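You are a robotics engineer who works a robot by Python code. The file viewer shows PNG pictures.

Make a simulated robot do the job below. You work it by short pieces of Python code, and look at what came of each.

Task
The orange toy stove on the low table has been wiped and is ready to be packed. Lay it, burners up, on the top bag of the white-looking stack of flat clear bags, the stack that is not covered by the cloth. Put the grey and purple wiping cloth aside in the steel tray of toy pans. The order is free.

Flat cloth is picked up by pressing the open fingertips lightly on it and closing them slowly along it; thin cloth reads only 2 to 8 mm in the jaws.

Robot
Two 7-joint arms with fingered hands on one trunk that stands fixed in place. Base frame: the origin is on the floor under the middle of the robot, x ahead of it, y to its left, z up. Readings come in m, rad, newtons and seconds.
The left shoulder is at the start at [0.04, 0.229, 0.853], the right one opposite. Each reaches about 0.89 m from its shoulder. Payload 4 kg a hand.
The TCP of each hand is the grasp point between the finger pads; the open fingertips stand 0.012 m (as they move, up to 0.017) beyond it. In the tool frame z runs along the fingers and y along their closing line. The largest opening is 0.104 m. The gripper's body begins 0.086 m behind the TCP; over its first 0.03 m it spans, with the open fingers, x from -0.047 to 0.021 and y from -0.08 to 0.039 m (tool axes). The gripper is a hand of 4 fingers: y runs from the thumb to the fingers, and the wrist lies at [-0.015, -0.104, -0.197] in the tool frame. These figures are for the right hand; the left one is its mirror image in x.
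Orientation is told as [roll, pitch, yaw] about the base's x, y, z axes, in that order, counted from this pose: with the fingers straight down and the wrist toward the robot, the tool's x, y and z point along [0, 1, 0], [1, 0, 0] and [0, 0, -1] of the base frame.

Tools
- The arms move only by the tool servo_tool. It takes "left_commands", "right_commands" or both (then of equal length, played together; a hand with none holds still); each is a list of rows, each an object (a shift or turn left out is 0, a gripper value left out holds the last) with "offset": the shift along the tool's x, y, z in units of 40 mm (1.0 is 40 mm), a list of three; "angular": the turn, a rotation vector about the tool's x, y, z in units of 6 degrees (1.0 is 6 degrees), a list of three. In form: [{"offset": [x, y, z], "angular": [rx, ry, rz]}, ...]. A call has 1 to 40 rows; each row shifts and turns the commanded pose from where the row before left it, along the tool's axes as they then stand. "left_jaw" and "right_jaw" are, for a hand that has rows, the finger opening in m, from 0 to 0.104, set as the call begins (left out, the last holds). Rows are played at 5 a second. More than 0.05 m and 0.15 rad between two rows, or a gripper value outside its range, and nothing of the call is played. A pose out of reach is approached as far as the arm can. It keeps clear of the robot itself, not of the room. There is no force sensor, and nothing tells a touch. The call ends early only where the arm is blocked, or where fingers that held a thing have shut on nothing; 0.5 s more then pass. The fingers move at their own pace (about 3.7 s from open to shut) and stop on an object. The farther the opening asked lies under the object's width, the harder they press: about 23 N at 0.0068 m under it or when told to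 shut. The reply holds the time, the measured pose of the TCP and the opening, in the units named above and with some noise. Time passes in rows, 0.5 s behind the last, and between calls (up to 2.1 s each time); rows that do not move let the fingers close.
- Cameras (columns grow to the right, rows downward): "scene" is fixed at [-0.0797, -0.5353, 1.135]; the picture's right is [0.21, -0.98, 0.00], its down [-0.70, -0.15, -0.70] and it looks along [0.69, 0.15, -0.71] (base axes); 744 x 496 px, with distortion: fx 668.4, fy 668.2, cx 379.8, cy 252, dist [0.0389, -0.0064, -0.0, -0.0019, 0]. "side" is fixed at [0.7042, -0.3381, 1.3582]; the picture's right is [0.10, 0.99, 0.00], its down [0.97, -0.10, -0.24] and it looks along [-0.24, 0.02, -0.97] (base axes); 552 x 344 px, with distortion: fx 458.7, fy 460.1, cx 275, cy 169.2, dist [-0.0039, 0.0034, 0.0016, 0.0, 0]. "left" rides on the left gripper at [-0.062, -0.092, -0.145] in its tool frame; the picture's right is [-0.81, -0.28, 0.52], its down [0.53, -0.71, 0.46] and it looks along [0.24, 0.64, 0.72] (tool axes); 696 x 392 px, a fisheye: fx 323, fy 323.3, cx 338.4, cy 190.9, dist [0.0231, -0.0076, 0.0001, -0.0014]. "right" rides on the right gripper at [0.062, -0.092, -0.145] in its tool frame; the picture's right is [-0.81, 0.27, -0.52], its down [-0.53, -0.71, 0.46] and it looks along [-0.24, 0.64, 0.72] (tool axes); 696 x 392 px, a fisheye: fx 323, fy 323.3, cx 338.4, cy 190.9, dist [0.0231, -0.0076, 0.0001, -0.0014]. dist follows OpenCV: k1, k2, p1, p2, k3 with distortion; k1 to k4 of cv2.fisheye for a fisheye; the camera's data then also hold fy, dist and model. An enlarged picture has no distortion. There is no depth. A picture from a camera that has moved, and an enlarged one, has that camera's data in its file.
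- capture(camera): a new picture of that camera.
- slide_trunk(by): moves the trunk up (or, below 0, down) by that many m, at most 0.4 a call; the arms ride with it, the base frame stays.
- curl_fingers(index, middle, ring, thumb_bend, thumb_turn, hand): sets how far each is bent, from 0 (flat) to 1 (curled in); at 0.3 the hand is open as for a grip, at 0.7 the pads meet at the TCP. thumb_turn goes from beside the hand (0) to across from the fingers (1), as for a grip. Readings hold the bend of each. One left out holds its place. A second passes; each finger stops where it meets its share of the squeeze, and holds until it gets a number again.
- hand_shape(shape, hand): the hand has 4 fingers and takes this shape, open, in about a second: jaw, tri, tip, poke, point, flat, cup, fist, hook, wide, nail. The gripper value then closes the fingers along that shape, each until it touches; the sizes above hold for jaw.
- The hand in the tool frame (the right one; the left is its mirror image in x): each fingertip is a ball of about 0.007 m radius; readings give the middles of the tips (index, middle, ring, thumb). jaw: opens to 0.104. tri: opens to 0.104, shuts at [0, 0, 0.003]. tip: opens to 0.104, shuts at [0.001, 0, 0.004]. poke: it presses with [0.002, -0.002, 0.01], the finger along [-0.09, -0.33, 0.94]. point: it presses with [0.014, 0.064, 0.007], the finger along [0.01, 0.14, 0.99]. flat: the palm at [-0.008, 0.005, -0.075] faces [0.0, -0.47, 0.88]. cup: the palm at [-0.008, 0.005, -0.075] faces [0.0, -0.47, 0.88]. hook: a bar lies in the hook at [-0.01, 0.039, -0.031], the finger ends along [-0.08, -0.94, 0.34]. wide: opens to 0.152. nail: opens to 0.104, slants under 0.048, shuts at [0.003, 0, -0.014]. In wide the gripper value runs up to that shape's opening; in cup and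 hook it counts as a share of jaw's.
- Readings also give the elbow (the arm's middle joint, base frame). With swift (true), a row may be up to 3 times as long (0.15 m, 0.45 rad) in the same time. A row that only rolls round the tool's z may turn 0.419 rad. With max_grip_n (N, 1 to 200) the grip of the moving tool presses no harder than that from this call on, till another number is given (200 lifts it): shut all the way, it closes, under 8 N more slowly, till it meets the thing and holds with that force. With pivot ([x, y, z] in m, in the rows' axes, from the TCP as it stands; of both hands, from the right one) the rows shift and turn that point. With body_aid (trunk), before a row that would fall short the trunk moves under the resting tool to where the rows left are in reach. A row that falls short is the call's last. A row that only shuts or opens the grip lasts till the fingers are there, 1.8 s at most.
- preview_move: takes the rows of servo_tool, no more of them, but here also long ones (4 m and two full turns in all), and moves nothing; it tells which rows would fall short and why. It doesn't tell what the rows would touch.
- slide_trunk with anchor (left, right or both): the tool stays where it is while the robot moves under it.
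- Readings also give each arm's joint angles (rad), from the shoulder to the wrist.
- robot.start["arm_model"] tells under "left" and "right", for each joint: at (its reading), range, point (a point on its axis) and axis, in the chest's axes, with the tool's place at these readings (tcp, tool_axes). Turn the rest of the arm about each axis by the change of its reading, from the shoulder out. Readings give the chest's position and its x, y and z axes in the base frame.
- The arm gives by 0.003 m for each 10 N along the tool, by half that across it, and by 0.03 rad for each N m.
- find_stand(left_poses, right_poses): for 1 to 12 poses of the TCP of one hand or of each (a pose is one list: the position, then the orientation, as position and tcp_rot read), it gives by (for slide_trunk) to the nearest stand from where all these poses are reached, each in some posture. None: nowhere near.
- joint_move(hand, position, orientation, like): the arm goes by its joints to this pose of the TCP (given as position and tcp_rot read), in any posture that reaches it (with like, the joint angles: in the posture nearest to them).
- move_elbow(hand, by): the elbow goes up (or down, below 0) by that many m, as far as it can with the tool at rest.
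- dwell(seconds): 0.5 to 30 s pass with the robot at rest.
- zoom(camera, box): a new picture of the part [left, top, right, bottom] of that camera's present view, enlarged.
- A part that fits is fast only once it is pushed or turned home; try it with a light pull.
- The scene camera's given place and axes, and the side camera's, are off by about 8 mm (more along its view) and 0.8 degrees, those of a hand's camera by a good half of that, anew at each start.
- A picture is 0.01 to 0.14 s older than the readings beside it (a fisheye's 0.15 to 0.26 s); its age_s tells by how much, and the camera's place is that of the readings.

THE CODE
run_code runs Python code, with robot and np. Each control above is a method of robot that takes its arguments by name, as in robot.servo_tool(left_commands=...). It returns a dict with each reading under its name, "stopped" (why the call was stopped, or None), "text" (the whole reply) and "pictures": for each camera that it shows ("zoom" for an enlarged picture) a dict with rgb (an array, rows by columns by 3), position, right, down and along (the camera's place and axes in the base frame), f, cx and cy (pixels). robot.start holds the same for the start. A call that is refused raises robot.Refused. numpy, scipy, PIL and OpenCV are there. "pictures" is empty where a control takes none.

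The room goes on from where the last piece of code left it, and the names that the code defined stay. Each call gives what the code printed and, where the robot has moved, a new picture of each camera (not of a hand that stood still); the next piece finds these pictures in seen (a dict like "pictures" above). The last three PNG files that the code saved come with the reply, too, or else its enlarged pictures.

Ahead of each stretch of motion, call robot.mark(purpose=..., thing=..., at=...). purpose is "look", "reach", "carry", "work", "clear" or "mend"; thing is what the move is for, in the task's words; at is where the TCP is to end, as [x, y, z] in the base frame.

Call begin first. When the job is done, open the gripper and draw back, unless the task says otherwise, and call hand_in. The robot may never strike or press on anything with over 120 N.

Request:
begin()

```text
The code runs in /workdir/runs/start0.
t: 0.0
left_position: [0.6412, -0.0132, 0.6532]
left_tcp_rot: [0.0, 0.0, 0.001]
left_width: 0.1036
left_shape: jaw
left_bend: [0.3, 0.3, 0.3, 0.3, 0.97]
left_fingertips: [[-0.0061, 0.0578, 0.0028], [0.0112, 0.0592, 0.0042], [0.0283, 0.0604, 0.0002], [0.0003, -0.059, 0.0013]]
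left_joint angles: [1.312, 0.197, -1.183, 1.443, 0.67, -1.557, 1.066]
left_elbow: [0.3723, 0.2689, 0.7764]
right_position: [0.2792, -0.3569, 0.4769]
right_tcp_rot: [-0.001, 0.003, 0.001]
right_width: 0.1036
right_shape: jaw
right_bend: [0.3, 0.3, 0.3, 0.3, 0.97]
right_fingertips: [[0.0066, 0.0576, 0.0031], [-0.0116, 0.0596, 0.0038], [-0.0279, 0.0587, -0.0001], [0.0004, -0.0586, 0.0025]]
right_joint angles: [-0.822, 0.602, 0.443, 2.529, 0.559, -1.112, 0.291]
right_elbow: [-0.1421, -0.4333, 0.641]
trunk travel left (down, up): [-0.059, 0.448]
chest position: [0.0118, -0.0004, 0.8521]
chest axes: [[0.9999, 0.0002, -0.0133], [-0.0002, 1.0, 0.0], [0.0133, 0.0, 0.9999]]
at 0 s; pictures: scene, right, left, side
```

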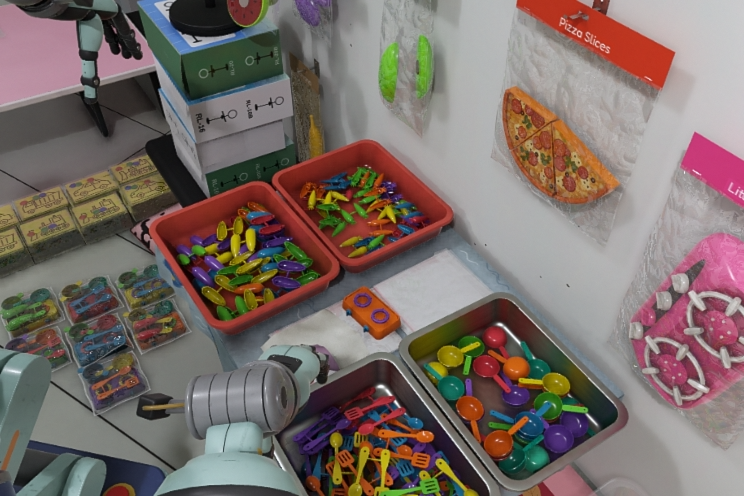

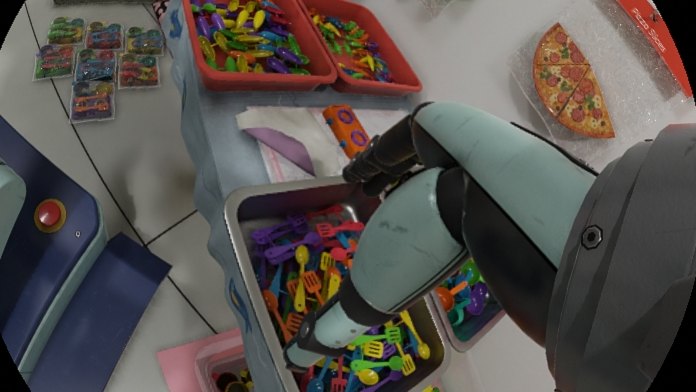

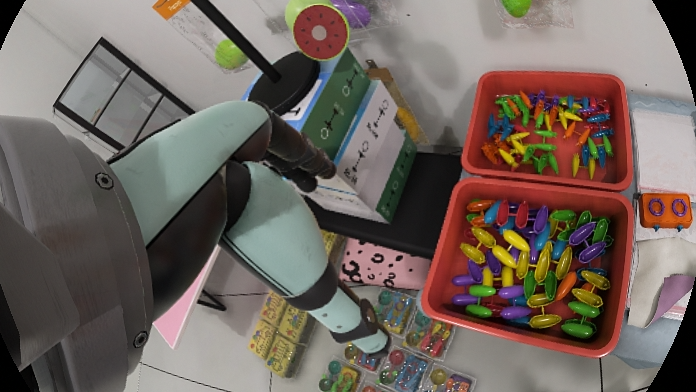

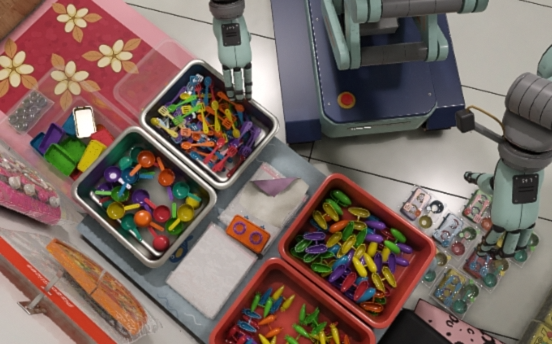

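```python
from PIL import Image
print(robot.start.keys())
for k,v in robot.start['pictures'].items():
    print(k,{a:b for a,b in v.items() if a!='rgb'})
z1=robot.zoom(camera='side',box=[150,140,330,320])
z2=robot.zoom(camera='scene',box=[240,230,520,410])
z3=robot.zoom(camera='right',box=[210,80,410,220])
for i,z in enumerate([z1,z2,z3]):
    p=z['pictures']['zoom']; print({a:b for a,b in p.items() if a!='rgb'},p['rgb'].shape)
    Image.fromarray(p['rgb']).save(f'z{i}.png')
print(robot.start['arm_model'])
```

```text
dict_keys(['stopped', 'text', 't', 'left_position', 'left_tcp_rot', 'left_width', 'left_shape', 'left_bend', 'left_fingertips', 'left_joint angles', 'left_elbow', 'right_position', 'right_tcp_rot', 'right_width', 'right_shape', 'right_bend', 'right_fingertips', 'right_joint angles', 'right_elbow', 'trunk travel left (down, up)', 'chest position', 'chest axes', 'pictures', 'arm_model'])
scene {'position': array([-0.0797, -0.5353,  1.135 ]), 'right': array([ 0.2072, -0.9783,  0.    ]), 'down': array([-0.6974, -0.1477, -0.7013]), 'along': array([ 0.6861,  0.1453, -0.7129]), 'f': 668.4, 'cx': 379.8, 'cy': 252.0, 'fy': 668.2, 'dist': array([ 0.0389, -0.0064, -0.    , -0.0019,  0.    ]), 'model': 'radial', 'age_s': 0.073}
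right {'position': array([ 0.1867, -0.2945,  0.6229]), 'right': array([ 0.2771, -0.8094,  0.5178]), 'down': array([-0.7137, -0.5341, -0.4531]), 'along': array([ 0.6433, -0.2441, -0.7257]), 'f': 323.0, 'cx': 338.4, 'cy': 190.9, 'fy': 323.3, 'dist': array([ 0.0231, -0.0076,  0.0001, -0.0014]), 'model': 'fisheye', 'age_s': 0.183}
left {'position': array([ 0.5494, -0.0748,  0.7951]), 'right': array([-0.2747, -0.811 , -0.5165]), 'down': array([-0.7141,  0.5318, -0.4552]), 'along': array([ 0.6439,  0.2439, -0.7252]), 'f': 323.0, 'cx': 338.4, 'cy': 190.9, 'fy': 323.3, 'dist': array([ 0.0231, -0.0076,  0.0001, -0.0014]), 'model': 'fisheye', 'age_s': 0.157}
side {'position': array([ 0.7042, -0.3381,  1.3582]), 'right': array([0.1009, 0.9949, 0.    ]), 'down': array([ 0.9661, -0.098 , -0.2387]), 'along': array([-0.2375,  0.0241, -0.9711]), 'f': 458.7, 'cx': 275.0, 'cy': 169.2, 'fy': 460.1, 'dist': array([-0.0039,  0.0034,  0.0016,  0.    ,  0.    ]), 'model': 'radial', 'age_s': 0.07}
{'position': array([ 0.7042, -0.3381,  1.3582]), 'right': array([0.1009, 0.9949, 0.    ]), 'down': array([ 0.9661, -0.098 , -0.2387]), 'along': array([-0.2375,  0.0241, -0.9711]), 'f': 886.4, 'cx': 343.5, 'cy': 56.4, 'age_s': 0.07} (347, 552, 3)
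{'position': array([-0.0797, -0.5353,  1.135 ]), 'right': array([ 0.2072, -0.9783,  0.    ]), 'down': array([-0.6974, -0.1477, -0.7013]), 'along': array([ 0.6861,  0.1453, -0.7129]), 'f': 1779.0, 'cx': 370.9, 'cy': 69.4, 'age_s': 0.073} (500, 744, 3)
{'position': array([ 0.1867, -0.2945,  0.6229]), 'right': array([ 0.2771, -0.8094,  0.5178]), 'down': array([-0.7137, -0.5341, -0.4531]), 'along': array([ 0.6433, -0.2441, -0.7257]), 'f': 1039.3, 'cx': 452.6, 'cy': 493.7, 'age_s': 0.183} (696, 696, 3)
{'left': {'at': [1.31214, 0.19792, -1.18351, 1.44286, 0.67073, -1.55666, 1.06727], 'range': [[-1.15192, 2.96706], [-0.40143, 2.56563], [-2.56563, 2.56563], [0.03491, 2.51327], [-2.86234, 2.86234], [-2.00713, 2.00713], [-3.00197, 3.00197]], 'point': [[0.0287, 0.1579, 0.0007], [0.0287, 0.2289, 0.0007], [0.127, 0.2492, -0.0239], [0.3645, 0.269, -0.0715], [0.4313, 0.1901, -0.0508], [0.5144, 0.0023, 0.0112], [0.5487, 0.0024, -0.0318]], 'axis': [[0.0, -1.0, 0.0], [0.2429, 0.0, 0.9701], [-0.9511, -0.1966, 0.2382], [-0.1529, -0.3703, -0.9163], [-0.3875, 0.8754, -0.2891], [-0.6848, -0.4833, -0.5455], [-0.6226, -0.001, 0.7825]], 'slides': [False, False, False, False, False, False, False], 'tcp': [0.624, -0.0125, -0.1832], 'tool_axes': [[-0.0013, 1.0, 0.0003], [0.9997, 0.0013, 0.0263], [0.0263, 0.0003, -0.9997]]}, 'right': {'at': [-0.82135, 0.60249, 0.44419, 2.52863, 0.55816, -1.11265, 0.29234], 'range': [[-1.15192, 2.96706], [-0.40143, 2.56563], [-2.56563, 2.56563], [0.03491, 2.51327], [-2.86234, 2.86234], [-2.00713, 2.00713], [-3.00197, 3.00197]], 'point': [[0.0287, -0.1579, 0.0007], [0.0287, -0.2289, 0.0007], [-0.0329, -0.2875, -0.0581], [-0.1522, -0.4349, -0.2101], [-0.0471, -0.4274, -0.2133], [0.1562, -0.3716, -0.1732], [0.1903, -0.3716, -0.2163]], 'axis': [[0.0, -1.0, 0.0], [-0.6909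, 0.0, 0.723], [-0.5957, -0.5668, -0.5692], [0.0731, -0.7439, 0.6642], [0.9474, 0.2599, 0.1868], [0.2271, -0.9571, 0.1802], [0.6215, 0.0, -0.7834]], 'slides': [False, False, False, False, False, False, False], 'tcp': [0.2654, -0.3567, -0.3678], 'tool_axes': [[-0.0014, 1.0, -0.0011], [0.9997, 0.0014, 0.0248], [0.0248, -0.0011, -0.9997]]}}
at 0 s; pictures: z0.png, z1.png, z2.png
```

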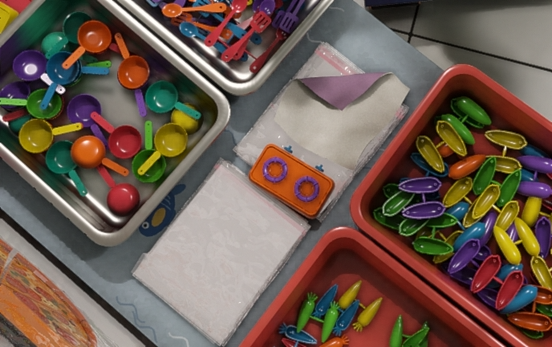

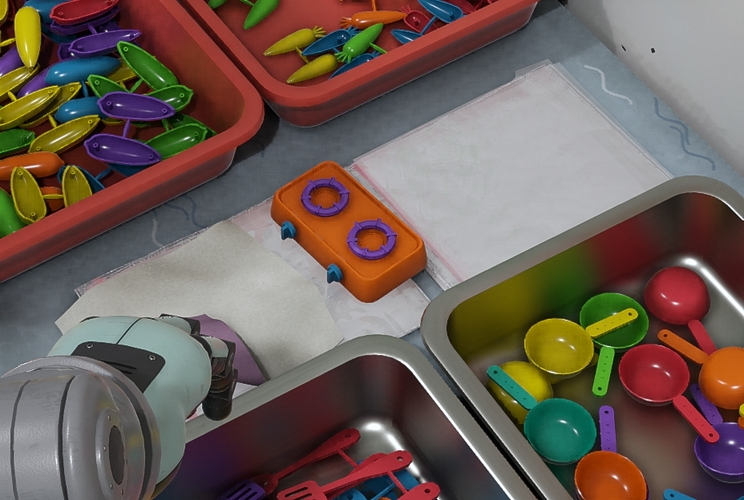

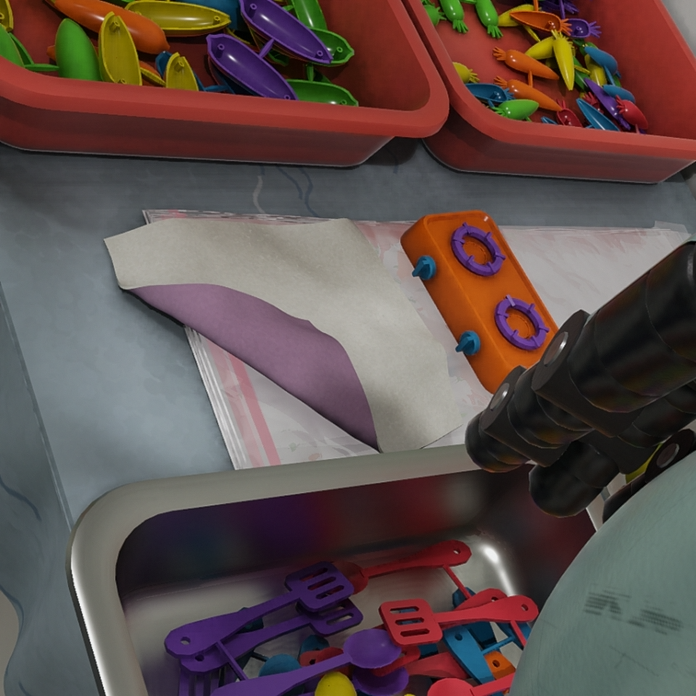

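```python
import cv2
def Z(cam,box,name):
    p=robot.zoom(camera=cam,box=box)['pictures']['zoom']
    Image.fromarray(p['rgb']).save(name); print(name,p['rgb'].shape,p['f'],p['cx'],p['cy']); return p
A=Z('side',[212,155,322,265],'a.png')
B=Z('scene',[310,265,434,365],'b.png')
C=Z('left',[600,160,696,340],'c.png')
Z0,Z1,Z2=[z['pictures']['zoom'] for z in (z1,z2,z3)]
```

```text
a.png (347, 552, 3) 1450.0 301.2 44.8
b.png (500, 744, 3) 3347.0 410.9 -65.0
c.png (696, 696, 3) 301.1 50.2 50.2
at 0 s; pictures: a.png, b.png, c.png
```

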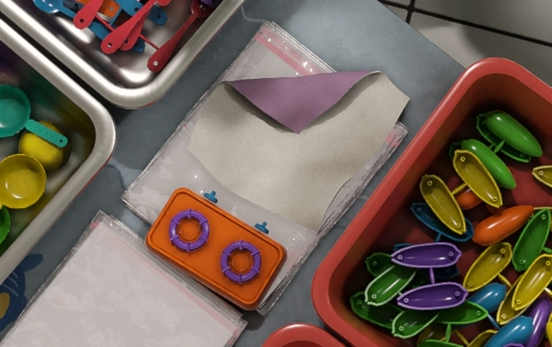

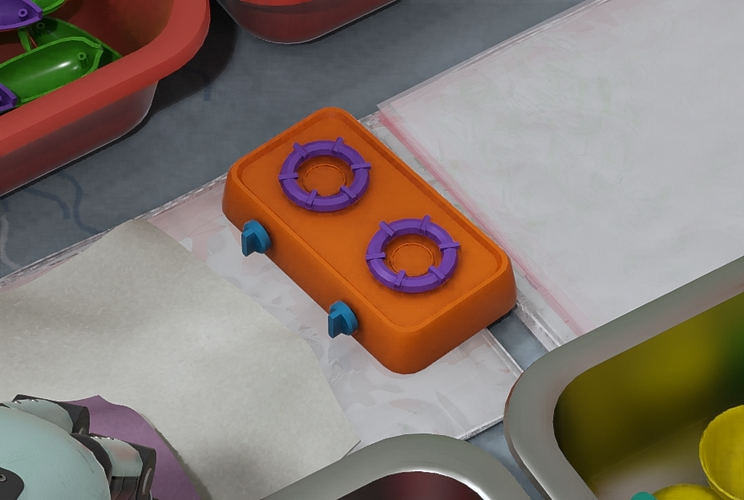

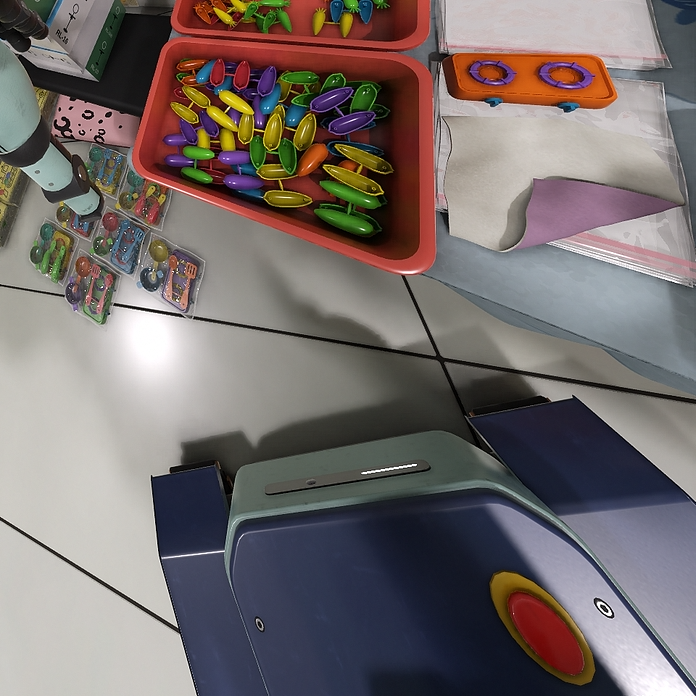

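```python
np.set_printoptions(precision=4,suppress=True)
def ray(p,u,v):
    fy=p.get('fy',p['f'])
    K=np.array([[p['f'],0,p['cx']],[0,fy,p['cy']],[0,0,1.]])
    if p.get('model')=='fisheye':
        x,y=cv2.fisheye.undistortPoints(np.array([[[u,v]]],float),K,np.array(p['dist'],float))[0,0]
    elif p.get('model')=='radial':
        x,y=cv2.undistortPoints(np.array([[[u,v]]],float),K,np.array(p['dist'],float))[0,0]
    else: x,y=(u-p['cx'])/p['f'],(v-p['cy'])/fy
    d=x*p['right']+y*p['down']+p['along']; return np.array(p['position']),d/np.linalg.norm(d)
def tri(*obs):
    M=np.zeros((3,3));b=np.zeros(3);rs=[ray(*o) for o in obs]
    for o,d in rs:
        P=np.eye(3)-np.outer(d,d);M+=P;b+=P@o
    X=np.linalg.solve(M,b)
    return X,np.array([np.linalg.norm(np.cross(X-o,d)) for o,d in rs])
def onz(p,u,v,z):
    o,d=ray(p,u,v);return o+d*(z-o[2])/d[2]
def proj(p,X):
    X=np.atleast_2d(X)-p['position']; c=np.stack([X@p['right'],X@p['down'],X@p['along']],1)
    fy=p.get('fy',p['f']);K=np.array([[p['f'],0,p['cx']],[0,fy,p['cy']],[0,0,1.]])
    if p.get('model')=='fisheye':
        return cv2.fisheye.projectPoints(c[None],np.zeros(3),np.zeros(3),K,np.array(p['dist'],float))[0][0]
    return cv2.projectPoints(c,np.zeros(3),np.zeros(3),K,np.array(p.get('dist',np.zeros(5)),float))[0][:,0]
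F={
'burnerL':[(A,241,262),(B,324,175),(C,492,72),(Z2,477,249)],
'burnerR':[(A,189,230),(B,412,254),(C,566,74),(Z2,521,322)],
'knobL':[(A,262,227),(B,254,238),(C,492,103),(Z2,424,268)],
'knobR':[(A,211,196),(B,341,319),(C,568,106),(Z2,468,343)],
'purple tip':[(A,298,133),(B,99,396),(C,533,178),(Z2,307,320)],
'cloth c1':[(A,317,231),(B,135,220),(C,443,116),(Z2,346,218)],
'cloth c2':[(A,409,98),(C,449,233),(Z2,105,238),(Z1,55,322)],
'cloth c3':[(A,224,82),(C,685,203),(Z2,379,451)],
'cloth c4':[(A,379,71),(C,505,250),(Z2,122,289)],
'stack1 cornerNR':[(A,272,23),(Z2,235,469)],
'stack1 cornerNL':[(A,406,129),(Z2,144,211),(Z1,76,290)],
'stack1 cornerFR':[(A,123,197),(C,663,82),(Z1,431,303)],
'stack2 NL':[(A,245,322),(B,378,105),(Z1,353,161)],
'stack2 FL':[(Z0,222,347),(Z1,550,61)],
'stack2 NR':[(A,101,212),(C,669,67)],
}
for k,o in F.items(): print(k,*tri(*o))
```

```text
burnerL [ 0.6057 -0.3658  0.3103] [0.006  0.0049 0.0043 0.0016]
burnerR [ 0.5794 -0.4008  0.3104] [0.0063 0.0051 0.0045 0.0015]
knobL [ 0.5819 -0.3477  0.3003] [0.0071 0.0042 0.0049 0.0015]
knobR [ 0.5559 -0.383   0.3007] [0.007  0.0049 0.0051 0.0012]
purple tip [ 0.5153 -0.3146  0.294 ] [0.0076 0.0043 0.0057 0.0014]
cloth c1 [ 0.5875 -0.3073  0.2942] [0.0075 0.0054 0.0052 0.0031]
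cloth c2 [ 0.4963 -0.2286  0.2871] [0.0079 0.0068 0.0014 0.0047]
cloth c3 [ 0.4724 -0.3688  0.2963] [0.0061 0.0046 0.0021]
cloth c4 [ 0.475  -0.2503  0.2916] [0.0074 0.0061 0.0049]
stack1 cornerNR [ 0.4257 -0.3256  0.2955] [0.0065 0.0065]
stack1 cornerNL [ 0.5149 -0.2351  0.2944] [0.0056 0.002  0.0036]
stack1 cornerFR [ 0.5483 -0.4454  0.2969] [0.0084 0.0039 0.007 ]
stack2 NL [ 0.6447 -0.3713  0.2986] [0.0015 0.0007 0.001 ]
stack2 FL [ 0.7702 -0.482   0.2872] [0.0036 0.0036]
stack2 NR [ 0.5569 -0.4715  0.281 ] [0.0039 0.0039]
at 0 s; pictures: none, as the robot has not moved
```

```python
D=Z('side',[65,120,225,275],'d.png')
E=Z('scene',[390,285,635,495],'e.png')
G=Z('side',[160,218,265,323],'g.png')
```

```text
d.png (347, 552, 3) 1028.3 567.5 110.4
e.png (500, 744, 3) 1599.5 55.4 -78.7
g.png (347, 552, 3) 1521.0 483.1 -161.3
at 0 s; pictures: d.png, e.png, g.png
```

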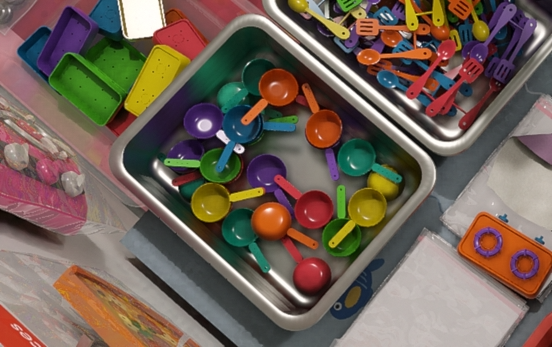

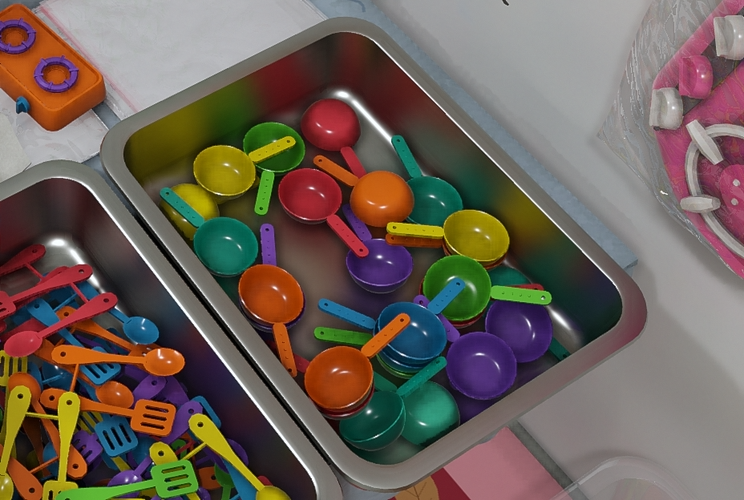

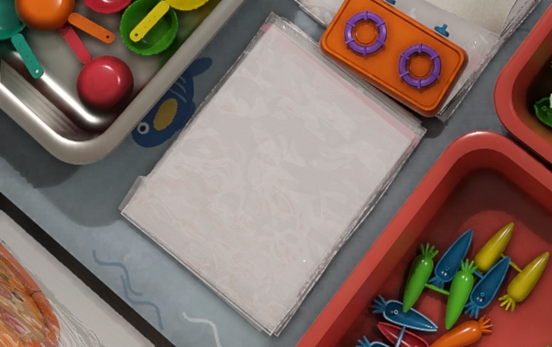

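```python
H=Z('scene',[360,240,510,340],'h.png')
I=Z('right',[228,95,328,185],'i.png')
J=Z('left',[625,100,695,235],'j.png')
```

```text
h.png (500, 744, 3) 3316.6 98.1 61.6
i.png (696, 696, 3) 2088.3 763.1 698.2
j.png (696, 696, 3) 292.0 69.7 626.0
at 0 s; pictures: h.png, i.png, j.png
```

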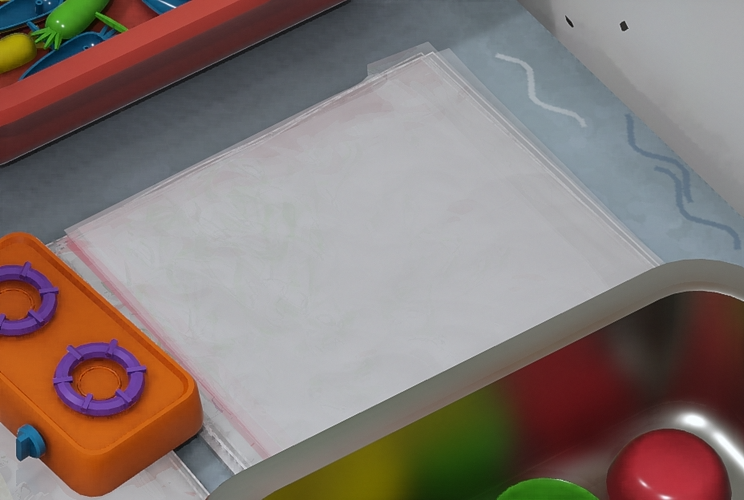

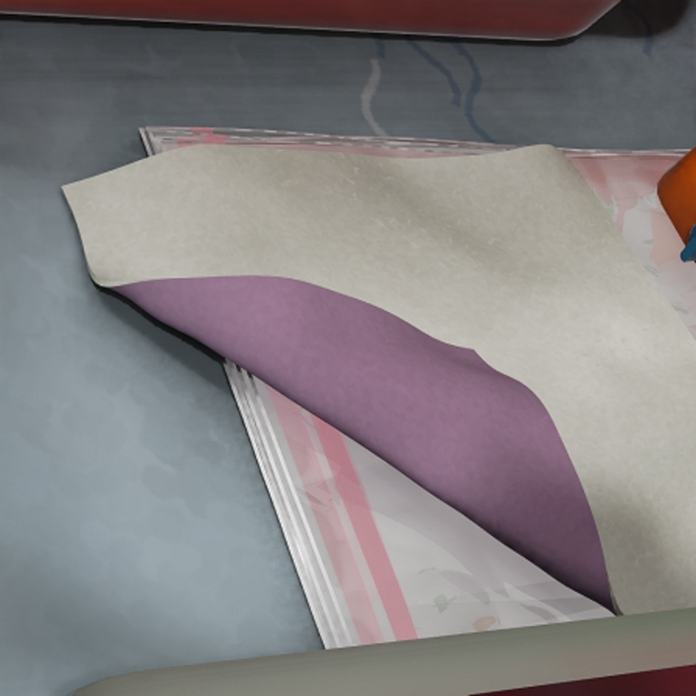

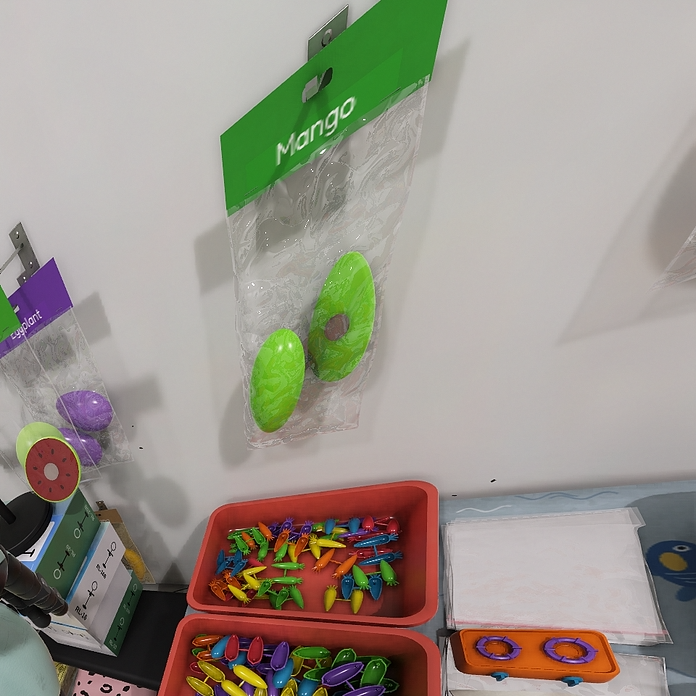

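```python
from scipy.optimize import least_squares
from scipy.spatial.transform import Rotation as Rot
S=robot.start['pictures']
for p in (A,D,G,Z0,S['side']): p['cam']='side'
for p in (B,E,H,Z1,S['scene']): p['cam']='scene'
for p in (C,J,S['left']): p['cam']='left'
for p in (I,Z2,S['right']): p['cam']='right'
cams=['side','scene','left','right']
def adj(p,x):
    i=cams.index(p['cam']);d=x[6*i:6*i+6];q=dict(p)
    Rc=np.stack([p['right'],p['down'],p['along']],1)
    q['position']=p['position']+Rc@d[:3]
    R2=Rc@Rot.from_rotvec(d[3:]).as_matrix()
    q['right'],q['down'],q['along']=R2.T;return q
F2={k:F[k] for k in ['burnerL','burnerR','knobL','knobR','purple tip','cloth c1','cloth c2','cloth c3','stack1 cornerNL']}
F2.update({
'stack2 NL':[(A,245,322),(B,378,105),(H,65,230)],
'stack2 FL top':[(H,426,54),(G,273,331),(J,447,522)],
'redpan dome':[(D,312,275),(E,331,125)],
'redpan':[(D,314,209),(E,310,194)],
'orangepan':[(D,324,128),(E,271,293)],
'orangepan2':[(D,278,87),(E,339,376)],
'yellowpan':[(D,367,206),(E,224,170)],
'yellowpan2':[(D,210,202),(E,476,235)],
'bluepan':[(D,241,122),(E,412,331)],
'purplepan':[(D,203,120),(E,481,364)],
'purplepan mid':[(D,265,173),(E,379,263)],
'orange dome':[(D,271,221),(E,382,198)],
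'tealpan':[(D,357,157),(E,225,245)],
'greenpan':[(D,219,163),(E,456,286)],
'estop':[(S['side'],346,100),(S['right'],49,215),(C,547,633)],
'wallmark1':[(H,569,22),(J,455,495)],
'wallmark2':[(H,624,26),(J,493,480)],
'tile':[(S['side'],309,158),(S['right'],146,246),(C,440,358)],
})
def BA(F2):
    keys=list(F2);X0=np.array([tri(*F2[k])[0] for k in keys])
    sig=np.concatenate([[.005,.005,.008,.009,.009,.009]]*2+[[.003,.003,.004,.005,.005,.005]]*2)
    def res(x):
        r=[x[:24]/sig];X=x[24:].reshape(-1,3)
        for k,Xk in zip(keys,X):
            for p,u,v in F2[k]:
                o,d=ray(adj(p,x),u,v); dist=np.linalg.norm(Xk-o)
                r.append(np.cross(Xk-o,d)/max(0.0006,dist/p['f']))
        return np.concatenate(r)
    s=least_squares(res,np.concatenate([np.zeros(24),X0.ravel()]),loss='soft_l1',f_scale=2,x_scale=0.005)
    print(s.x[:24].reshape(4,6))
    for k in keys: print(k,*tri(*[(adj(p,s.x),u,v) for p,u,v in F2[k]]))
    return s.x[:24]
cal=BA(F2)
```

```text
[[-0.0016  0.001   0.0015 -0.003   0.0079  0.0062]
 [ 0.0005 -0.0006 -0.0041  0.0026  0.0032 -0.0097]
 [-0.0005  0.0015 -0.0033 -0.0032  0.001  -0.0018]
 [-0.     -0.0009  0.0042 -0.0018  0.0006  0.002 ]]
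burnerL [ 0.6069 -0.366   0.3102] [0.0006 0.0002 0.0005 0.0001]
burnerR [ 0.5805 -0.4009  0.3106] [0.0002 0.0001 0.0002 0.0001]
knobL [ 0.5832 -0.3479  0.3001] [0.0006 0.0007 0.0018 0.0009]
knobR [ 0.557  -0.383   0.3009] [0.0004 0.0003 0.0005 0.0002]
purple tip [ 0.5164 -0.3147  0.294 ] [0.0006 0.0003 0.0005 0.0002]
cloth c1 [ 0.5888 -0.3075  0.2937] [0.0015 0.0011 0.0016 0.002 ]
cloth c2 [ 0.4977 -0.2286  0.2865] [0.0008 0.0011 0.0002 0.0005]
cloth c3 [ 0.4725 -0.3665  0.2984] [0.0009 0.0007 0.0006]
stack1 cornerNL [ 0.5206 -0.2338  0.2891] [0.0003 0.0001 0.0003]
stack2 NL [ 0.6502 -0.3719  0.2981] [0.0044 0.0023 0.0021]
stack2 FL top [ 0.769  -0.4814  0.2915] [0.0008 0.0006 0.0008]
redpan dome [ 0.5929 -0.5845  0.2914] [0.0004 0.0004]
redpan [ 0.5269 -0.5763  0.3022] [0.0001 0.0001]
orangepan [ 0.4447 -0.5601  0.3108] [0.0005 0.0005]
orangepan2 [ 0.3967 -0.6043  0.3154] [0.0002 0.0002]
yellowpan [ 0.5303 -0.521   0.3064] [0.0001 0.0001]
yellowpan2 [ 0.5103 -0.678   0.3142] [0.0003 0.0003]
bluepan [ 0.4315 -0.6424  0.3203] [0.0001 0.0001]
purplepan [ 0.4232 -0.6834  0.3132] [0.0001 0.0001]
purplepan mid [ 0.4842 -0.6232  0.3046] [0.0009 0.0009]
orange dome [ 0.5344 -0.621   0.3014] [0.0001 0.0001]
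tealpan [ 0.4774 -0.529   0.3028] [0.0002 0.0002]
greenpan [ 0.4709 -0.6674  0.315 ] [0.0004 0.0004]
estop [ 0.2585 -0.0915  0.2064] [0.0007 0.0003 0.0005]
wallmark1 [ 0.8034 -0.5292  0.2836] [0.0005 0.0005]
wallmark2 [ 0.7852 -0.5489  0.3034] [0.0004 0.0004]
tile [ 0.3564 -0.1883  0.0056] [0.0006 0.0007 0.0009]
at 0 s; pictures: none, as the robot has not moved
```

```python
def ortho(p,z,x0,x1,y0,y1,res=0.0004,grid=0.02):
    xs=np.arange(x1,x0,-res);ys=np.arange(y1,y0,-res)
    YY,XX=np.meshgrid(ys,xs);P=np.stack([XX,YY,np.full_like(XX,z)],-1).reshape(-1,3)
    uv=proj(p,P).reshape(len(xs),len(ys),2).astype(np.float32)
    im=cv2.remap(np.ascontiguousarray(p['rgb']),uv[...,0],uv[...,1],cv2.INTER_CUBIC)
    ov=im.copy()
    for x in np.arange(np.ceil(x0/grid)*grid,x1,grid):
        r=int(round((x1-x)/res));cv2.line(ov,(0,r),(len(ys),r),(0,255,255),1);cv2.putText(im,f'{x:.2f}',(2,r-2),0,0.4,(255,255,0),1);cv2.putText(ov,f'{x:.2f}',(2,r-2),0,0.4,(255,255,0),1)
    for y in np.arange(np.ceil(y0/grid)*grid,y1,grid):
        c=int(round((y1-y)/res));cv2.line(ov,(c,0),(c,len(xs)),(0,255,255),1);cv2.putText(im,f'{y:.2f}',(c+1,12),0,0.35,(255,255,0),1);cv2.putText(ov,f'{y:.2f}',(c+1,12),0,0.35,(255,255,0),1)
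    return cv2.addWeighted(im,0.75,ov,0.25,0)
Image.fromarray(ortho(adj(B,cal),0.307,0.52,0.67,-0.46,-0.31,0.0002,0.01)).save('o1.png')
Image.fromarray(ortho(adj(Z0,cal),0.291,0.40,0.80,-0.60,-0.18,0.0005)).save('o2.png')
# rim heights: compare two views
ims=[]
for z in (0.33,0.345,0.36,0.375):
    a=ortho(adj(S['side'],cal),z,0.3,0.75,-0.82,-0.2,0.0012,0.05);b=ortho(adj(S['scene'],cal),z,0.3,0.75,-0.82,-0.2,0.0012,0.05)
    ims.append(cv2.addWeighted(a,.5,b,.5,0))
Image.fromarray(np.vstack([np.hstack(ims[:2]),np.hstack(ims[2:])])).save('o3.png')
```

```text
at 0 s; pictures: o1.png, o2.png, o3.png
```

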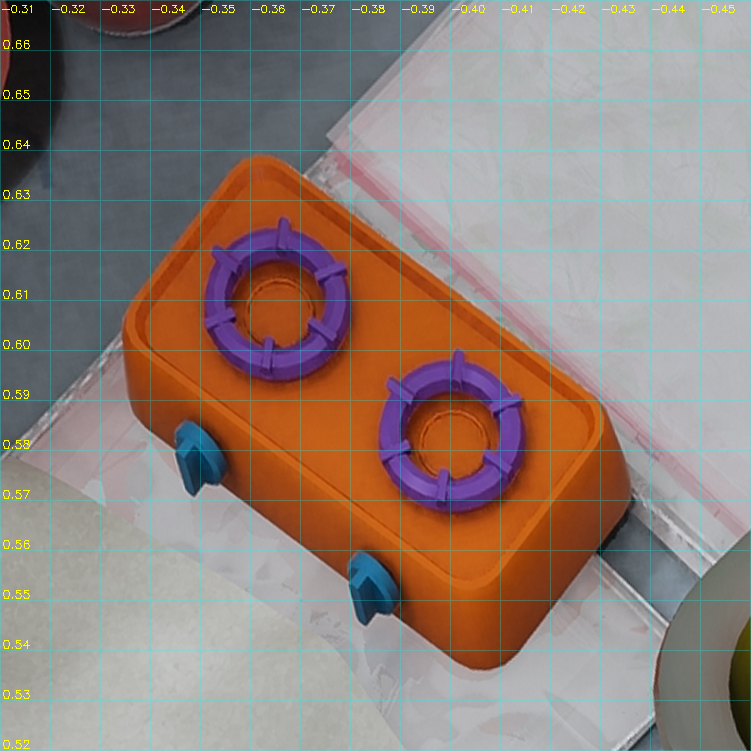

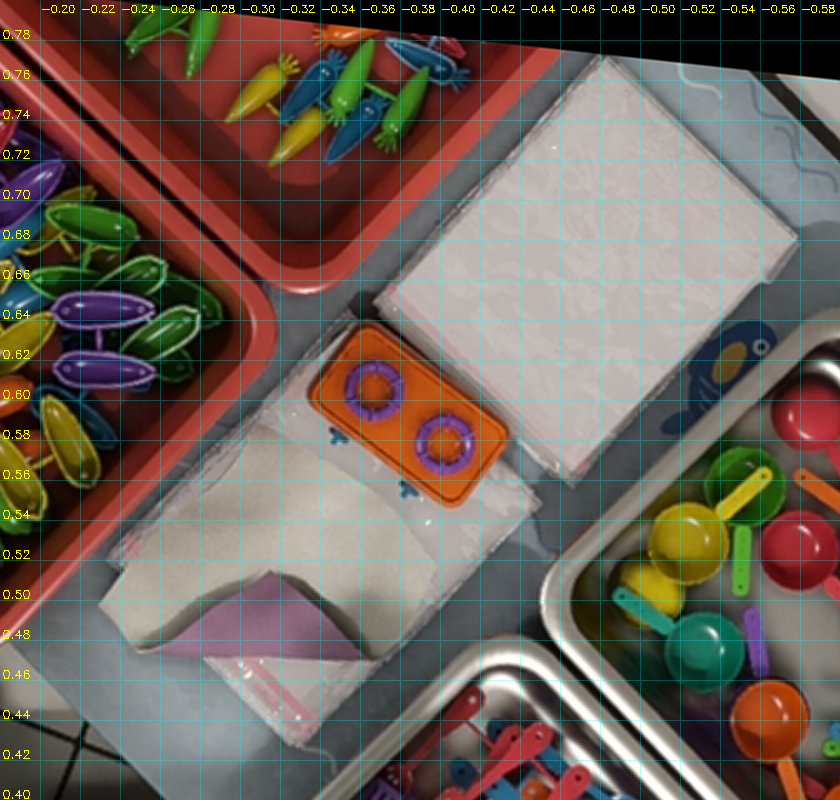

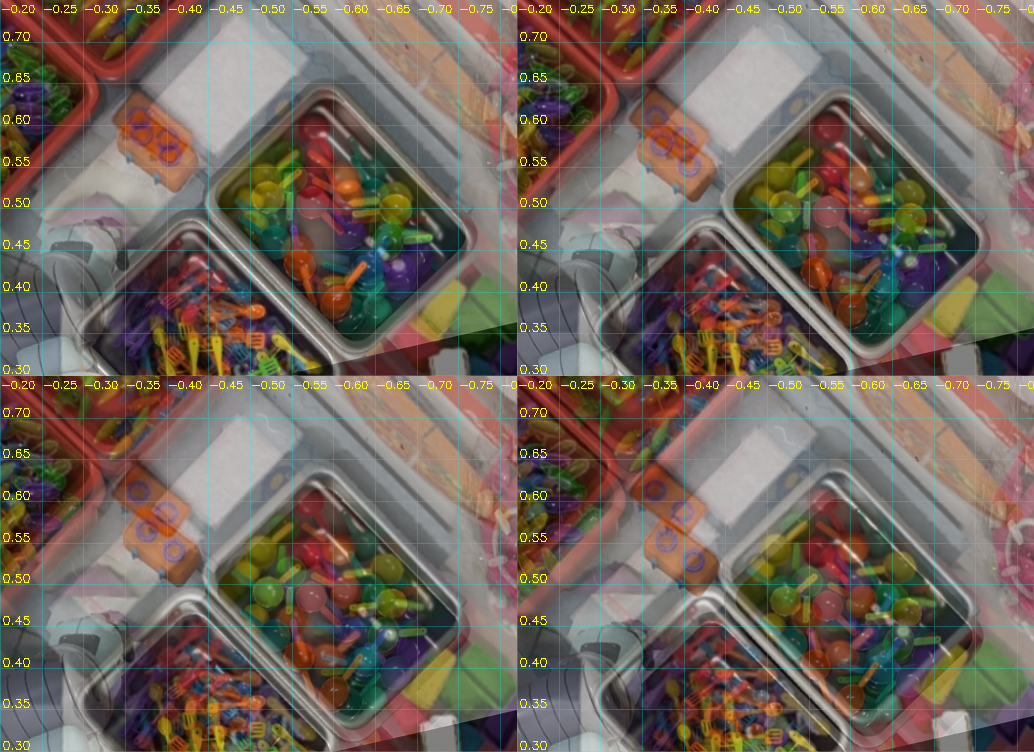

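```python
R0=np.array([[0,1,0],[1,0,0],[0,0,-1.]]).T
def Rof(rpy): return Rot.from_euler('xyz',rpy).as_matrix()@R0
def rows_from(p0,Ra,poses):
    rows=[];p=np.array(p0,float);R=Ra
    for q,Rq in poses:
        rows.append({'offset':(R.T@(q-p)/0.04).tolist(),'angular':(Rot.from_matrix(R.T@Rq).as_rotvec()/np.radians(6)).tolist()});p=q;R=Rq
    return rows
def bez(P,t):
    P=[np.array(x,float) for x in P]
    while len(P)>1: P=[a*(1-t)+b*t for a,b in zip(P[:-1],P[1:])]
    return P[0]
def path(P,rpy0,rpy1,n,ease=True):
    out=[]
    for i in range(1,n+1):
        t=i/n; s=(0.5*t+0.5*(3*t*t-2*t**3)) if ease else t
        out.append((bez(P,s),Rof(np.array(rpy0)*(1-s)+np.array(rpy1)*s)))
    return out
def show(r):
    print({k:r[k] for k in ('stopped','t','right_position','right_tcp_rot','right_width','right_fingertips','right_bend','right_joint angles','right_elbow') if k in r})
sd,sc=adj(S['side'],cal),adj(S['scene'],cal)
print('pizza',tri((sd,48,247),(sc,619,184)),tri((sd,135,337),(sc,505,90)))
cur=np.array(robot.start['right_position']);crpy=np.array([0,0,0.001])
yaw=np.radians(-37)
pre=np.array([0.596,-0.381,0.365])
P=path([cur,[0.45,-0.37,0.48],[0.596,-0.381,0.45],pre],crpy,[0,0,yaw],14)
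rows=rows_from(cur,Rof(crpy),P)
print(max(np.linalg.norm(r['offset'])*.04 for r in rows))
ext=[(np.array([0.596,-0.381,0.309]),Rof([0,0,yaw])),(np.array([0.63,-0.43,0.35]),Rof([0,0,yaw])),(np.array([0.666,-0.472,0.309]),Rof([0,0,np.radians(-42)]))]
print(robot.preview_move(right_commands=rows_from(cur,Rof(crpy),P+ext))['text'])
```

```text
pizza (array([ 0.6128, -0.6937,  0.6078]), array([0.0011, 0.0011])) (array([ 0.7614, -0.5445,  0.6331]), array([0.0064, 0.0064]))
0.03667210080239141
every row is in reach
right fingertips at the last pose, as now bent (base frame): [[0.711, -0.507, 0.307], [0.7, -0.52, 0.306], [0.689, -0.533, 0.31], [0.62, -0.433, 0.308]]
at 0 s; pictures: scene, side
```

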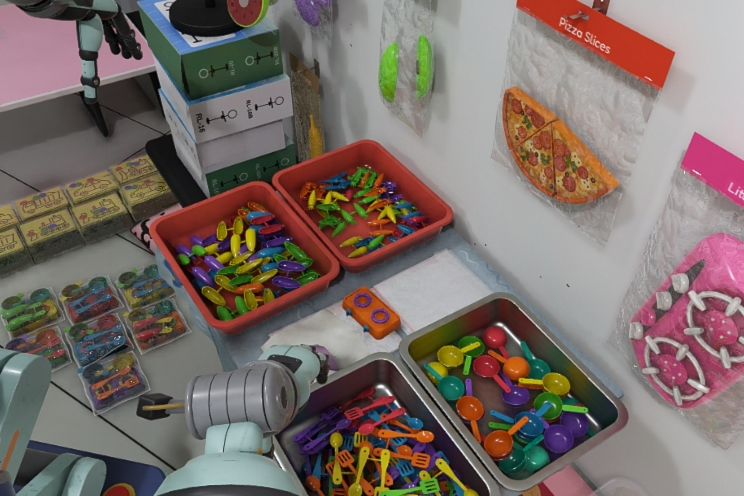

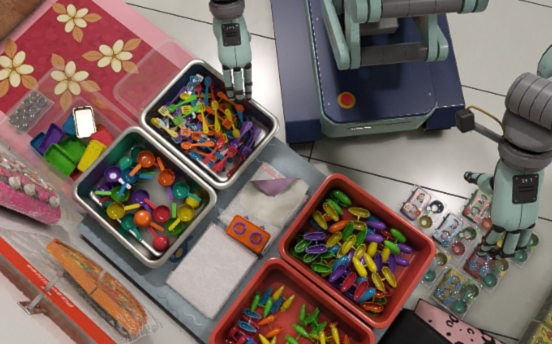

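```python
robot.mark(purpose='reach',thing='orange toy stove',at=[0.596,-0.381,0.309])
r=robot.servo_tool(right_commands=rows,right_jaw=0.074);show(r)
cur=pre.copy();crpy=np.array([0,0,yaw])
K0=robot.capture(camera='right')['pictures']['right'];K0['cam']='right'
uv=proj(adj(K0,cal),np.array([0.595,-0.383,0.305]))[0];print(uv)
K=Z('right',[int(uv[0]-90),int(uv[1]-90),int(uv[0]+90),int(min(392,uv[1]+90))],'k.png');K['cam']='right'
L=Z('scene',[290,210,460,350],'l.png');L['cam']='scene'
```

```text
{'stopped': None, 't': 3.9, 'right_position': [0.5935, -0.3811, 0.3647], 'right_tcp_rot': [-0.002, 0.001, -0.644], 'right_width': 0.075, 'right_fingertips': [[0.0061, 0.0434, 0.0042], [-0.0108, 0.0446, 0.0043], [-0.0272, 0.0444, -0.0001], [0.0008, -0.0449, 0.0034]], 'right_bend': [0.41, 0.42, 0.41, 0.41, 0.99], 'right_joint angles': [0.344, 0.353, -0.148, 1.396, -0.058, -1.206, 0.778], 'right_elbow': [0.1804, -0.3461, 0.5572]}
[295.0819 278.3794]
k.png (696, 696, 3) 1062.6 520.9 9.9
l.png (500, 744, 3) 2389.1 388.8 150.1
at 4 s; pictures: scene, right, side, k.png, l.png
```

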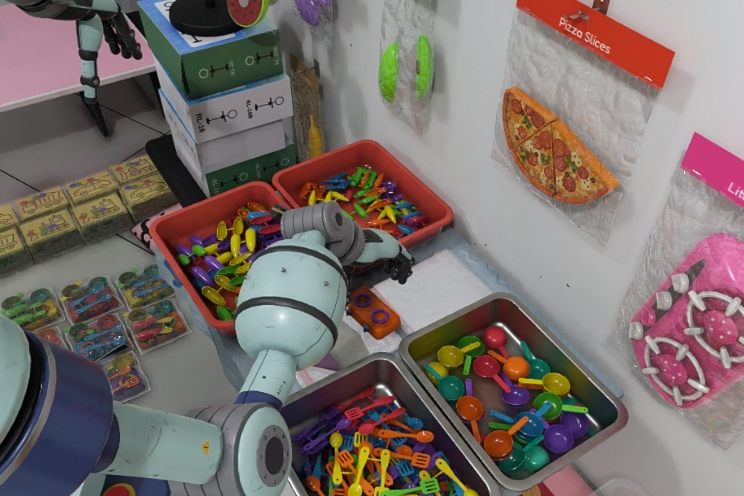

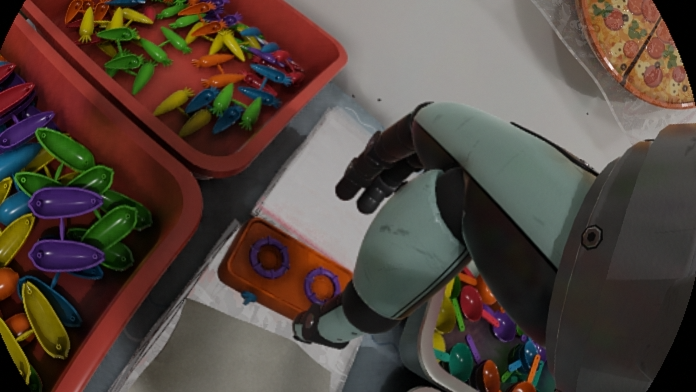

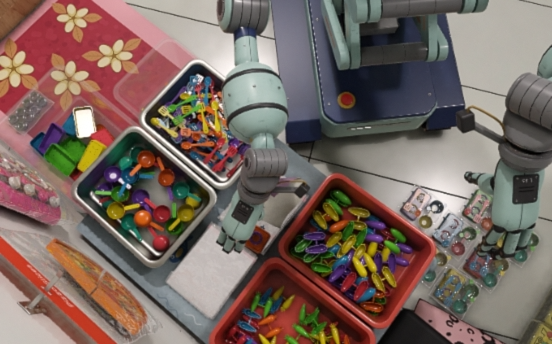

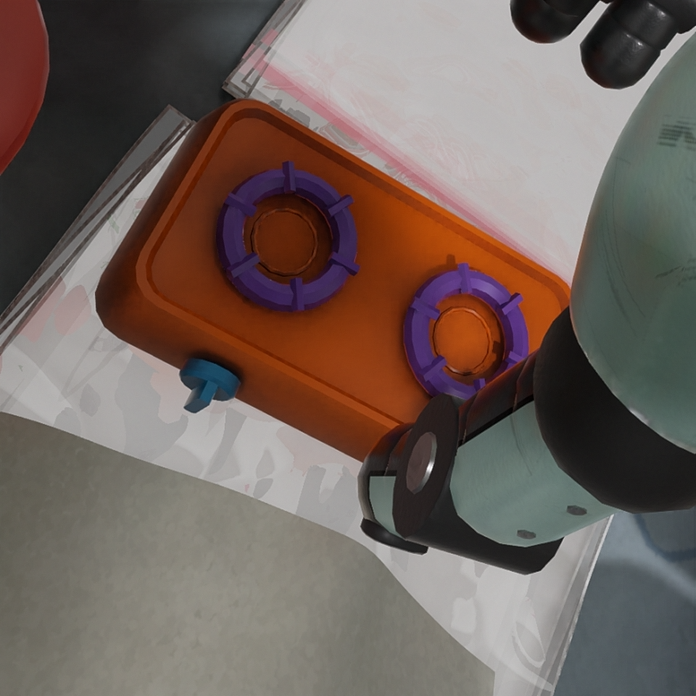

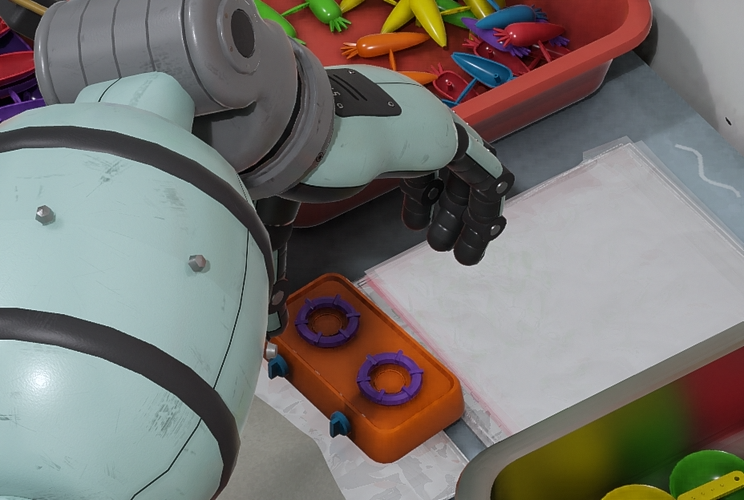

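```python
def tips(r): return np.array(r['right_position'])+np.array(r['right_fingertips'])@Rof(r['right_tcp_rot']).T
T=tips(r);print(T)
print(proj(adj(K,cal),T),proj(adj(L,cal),T))
M=Z('side',[205,200,295,265],'m.png');M['cam']='side';print(proj(adj(M,cal),T))
N=Z('right',[280,90,400,230],'n.png');N['cam']='right';print(proj(adj(N,cal),T))
O=Z('right',[100,280,350,392],'o.png');O['cam']='right'
print(K['position'],N['position'],O['position'],K0['position'])
```

```text
[[ 0.6319 -0.4023  0.3604]
 [ 0.6227 -0.4165  0.3604]
 [ 0.6127 -0.4295  0.3648]
 [ 0.5581 -0.3535  0.3613]]
[[543.5517  25.8275]
 [614.0872  67.0328]
 [692.4278 101.6398]
 [412.294  503.3179]] [[418.2131 219.3919]
 [445.5308 239.5216]
 [470.4875 253.9428]
 [271.1492 322.9678]]
m.png (347, 552, 3) 2454.9 409.6 -164.3
[[219.045  262.9315]
 [181.6188 243.7781]
 [146.1493 221.4021]
 [321.71    67.4301]]
n.png (696, 696, 3) 1551.6 339.9 505.3
[[ 372.9758  528.5572]
 [ 475.9712  588.7248]
 [ 590.3635  639.2577]
 [ 181.3145 1225.7848]]
o.png (696, 696, 3) 624.2 670.2 -22.8
[ 0.5588 -0.2773  0.51  ] [ 0.5588 -0.2773  0.51  ] [ 0.5588 -0.2773  0.51  ] [ 0.5588 -0.2773  0.51  ]
at 4 s; pictures: m.png, n.png, o.png
```

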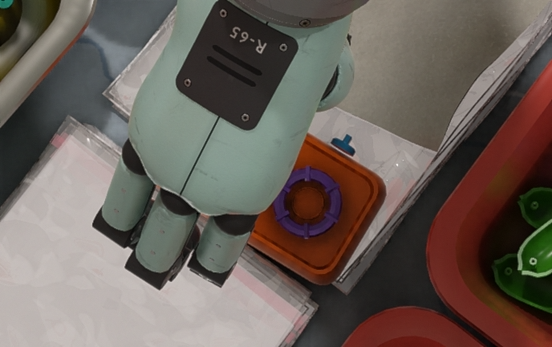

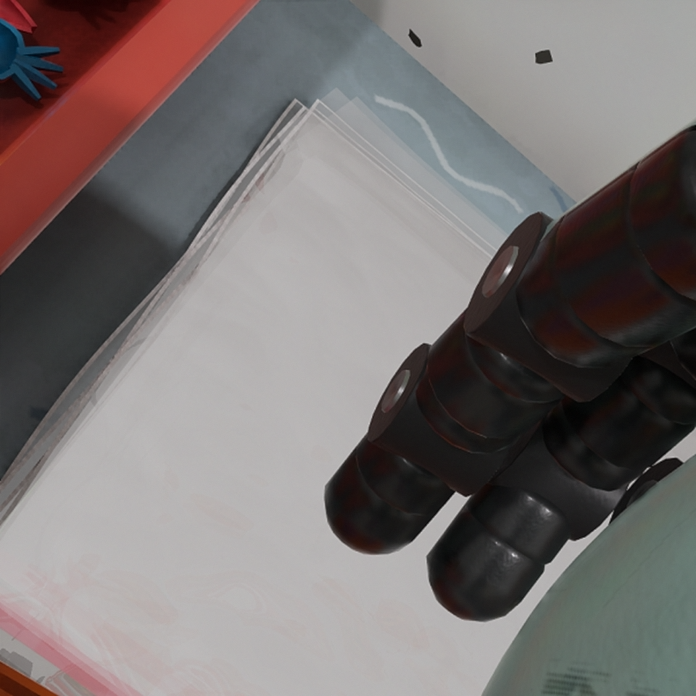

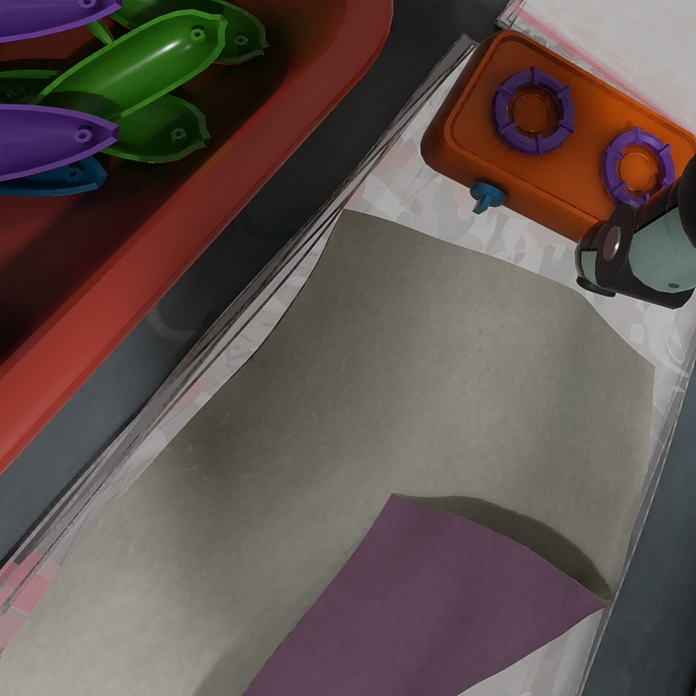

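```python
F3={k:list(v) for k,v in F2.items()}
F3['burnerL']+=[(K,287,238),(M,308,202)];F3['burnerR']+=[(K,466,337)]
F3['purple tip']+=[(O,392,493),(I,474,349)];F3['cloth c1']=[(A,317,231),(O,344,209),(M,437,151),(C,443,116),(I,553,146),(B,137,219)]
F3['cloth c3']+=[(O,612,602)]
F3['wallmark1']+=[(N,415,38)];F3['wallmark2']+=[(N,543,57)]
F3['squiggle0']=[(N,378,99),(H,498,55),(G,185,314)];F3['squiggle1']=[(N,520,209),(H,584,125)]
F3['stack2 FL top']=[(H,426,54),(G,273,331),(J,447,522),(N,312,108)]
F3['stack2 NL']=[(K,239,97),(B,378,105),(H,65,230)]
F3['innerL']=[(K,284,242),(B,325,180)];F3['innerR']=[(K,462,341),(B,412,260)]
F3['cloth c5']=[(O,654,368),(B,360,441),(A,187,146)]
del F3['knobL']
cal=BA(F3)
Image.fromarray(ortho(adj(K,cal),0.308,0.52,0.67,-0.46,-0.31,0.0002,0.01)).save('o1.png')
Image.fromarray(ortho(adj(O,cal),0.294,0.44,0.62,-0.42,-0.22,0.00025,0.01)).save('o2.png')
```

```text
[[-0.004   0.0028 -0.0016 -0.0054  0.0085 -0.0043]
 [ 0.0039 -0.003  -0.0049  0.0001  0.002  -0.0149]
 [-0.001   0.0007 -0.0009 -0.0042 -0.0014 -0.0037]
 [-0.0004 -0.0011  0.0064 -0.0053  0.0007  0.0012]]
burnerL [ 0.6113 -0.3673  0.3046] [0.0009 0.0003 0.0008 0.0006 0.0002 0.0007]
burnerR [ 0.5849 -0.4027  0.3048] [0.0007 0.0001 0.0006 0.0004 0.0002]
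knobR [ 0.5611 -0.3848  0.2952] [0.0001 0.0004 0.0004 0.0005]
purple tip [ 0.52   -0.3161  0.2884] [0.0006 0.0003 0.0005 0.0004 0.0004 0.0004]
cloth c1 [ 0.5932 -0.3092  0.288 ] [0.0004 0.0013 0.0003 0.0011 0.0014 0.0011]
cloth c2 [ 0.5004 -0.2294  0.281 ] [0.001  0.0012 0.0003 0.0005]
cloth c3 [ 0.4755 -0.3682  0.2932] [0.0008 0.0007 0.0006 0.0011]
stack1 cornerNL [ 0.5233 -0.2347  0.2839] [0.0002 0.0002 0.0001]
stack2 NL [ 0.6539 -0.3734  0.2901] [0.0063 0.0032 0.0031]
stack2 FL top [ 0.775  -0.4828  0.2856] [0.0007 0.0021 0.0014 0.0012]
redpan dome [ 0.5996 -0.5875  0.2844] [0.0006 0.0006]
redpan [ 0.533  -0.5796  0.2955] [0.0001 0.0001]
orangepan [ 0.4501 -0.5639  0.3043] [0.0003 0.0003]
orangepan2 [ 0.4021 -0.6088  0.3086] [0.0001 0.0001]
yellowpan [ 0.5359 -0.5238  0.3   ] [0.0001 0.0001]
yellowpan2 [ 0.5173 -0.6824  0.3072] [0.0003 0.0003]
bluepan [ 0.4375 -0.647   0.3135] [0. 0.]
purplepan [ 0.4296 -0.6885  0.306 ] [0.0002 0.0002]
purplepan mid [ 0.4904 -0.6273  0.2976] [0.0009 0.0009]
orange dome [ 0.541  -0.6247  0.2944] [0.0002 0.0002]
tealpan [ 0.4826 -0.5323  0.2964] [0.0001 0.0001]
greenpan [ 0.4775 -0.672   0.308 ] [0.0004 0.0004]
estop [ 0.2593 -0.0924  0.202 ] [0.0023 0.0012 0.0011]
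wallmark1 [ 0.8095 -0.5308  0.2788] [0.0003 0.0007 0.0006]
wallmark2 [ 0.791  -0.5507  0.299 ] [0.0003 0.0006 0.0004]
tile [ 0.3579 -0.189  -0.0033] [0.001  0.0005 0.001 ]
squiggle0 [ 0.7695 -0.5162  0.2925] [0.0171 0.0081 0.0241]
squiggle1 [ 0.7558 -0.5426  0.2818] [0.0002 0.0002]
innerL [ 0.6113 -0.3677  0.302 ] [0.0001 0.0001]
innerR [ 0.5847 -0.4027  0.3023] [0.0001 0.0001]
cloth c5 [ 0.5215 -0.3999  0.2884] [0.0004 0.0003 0.0005]
at 4 s; pictures: o1.png, o2.png
```

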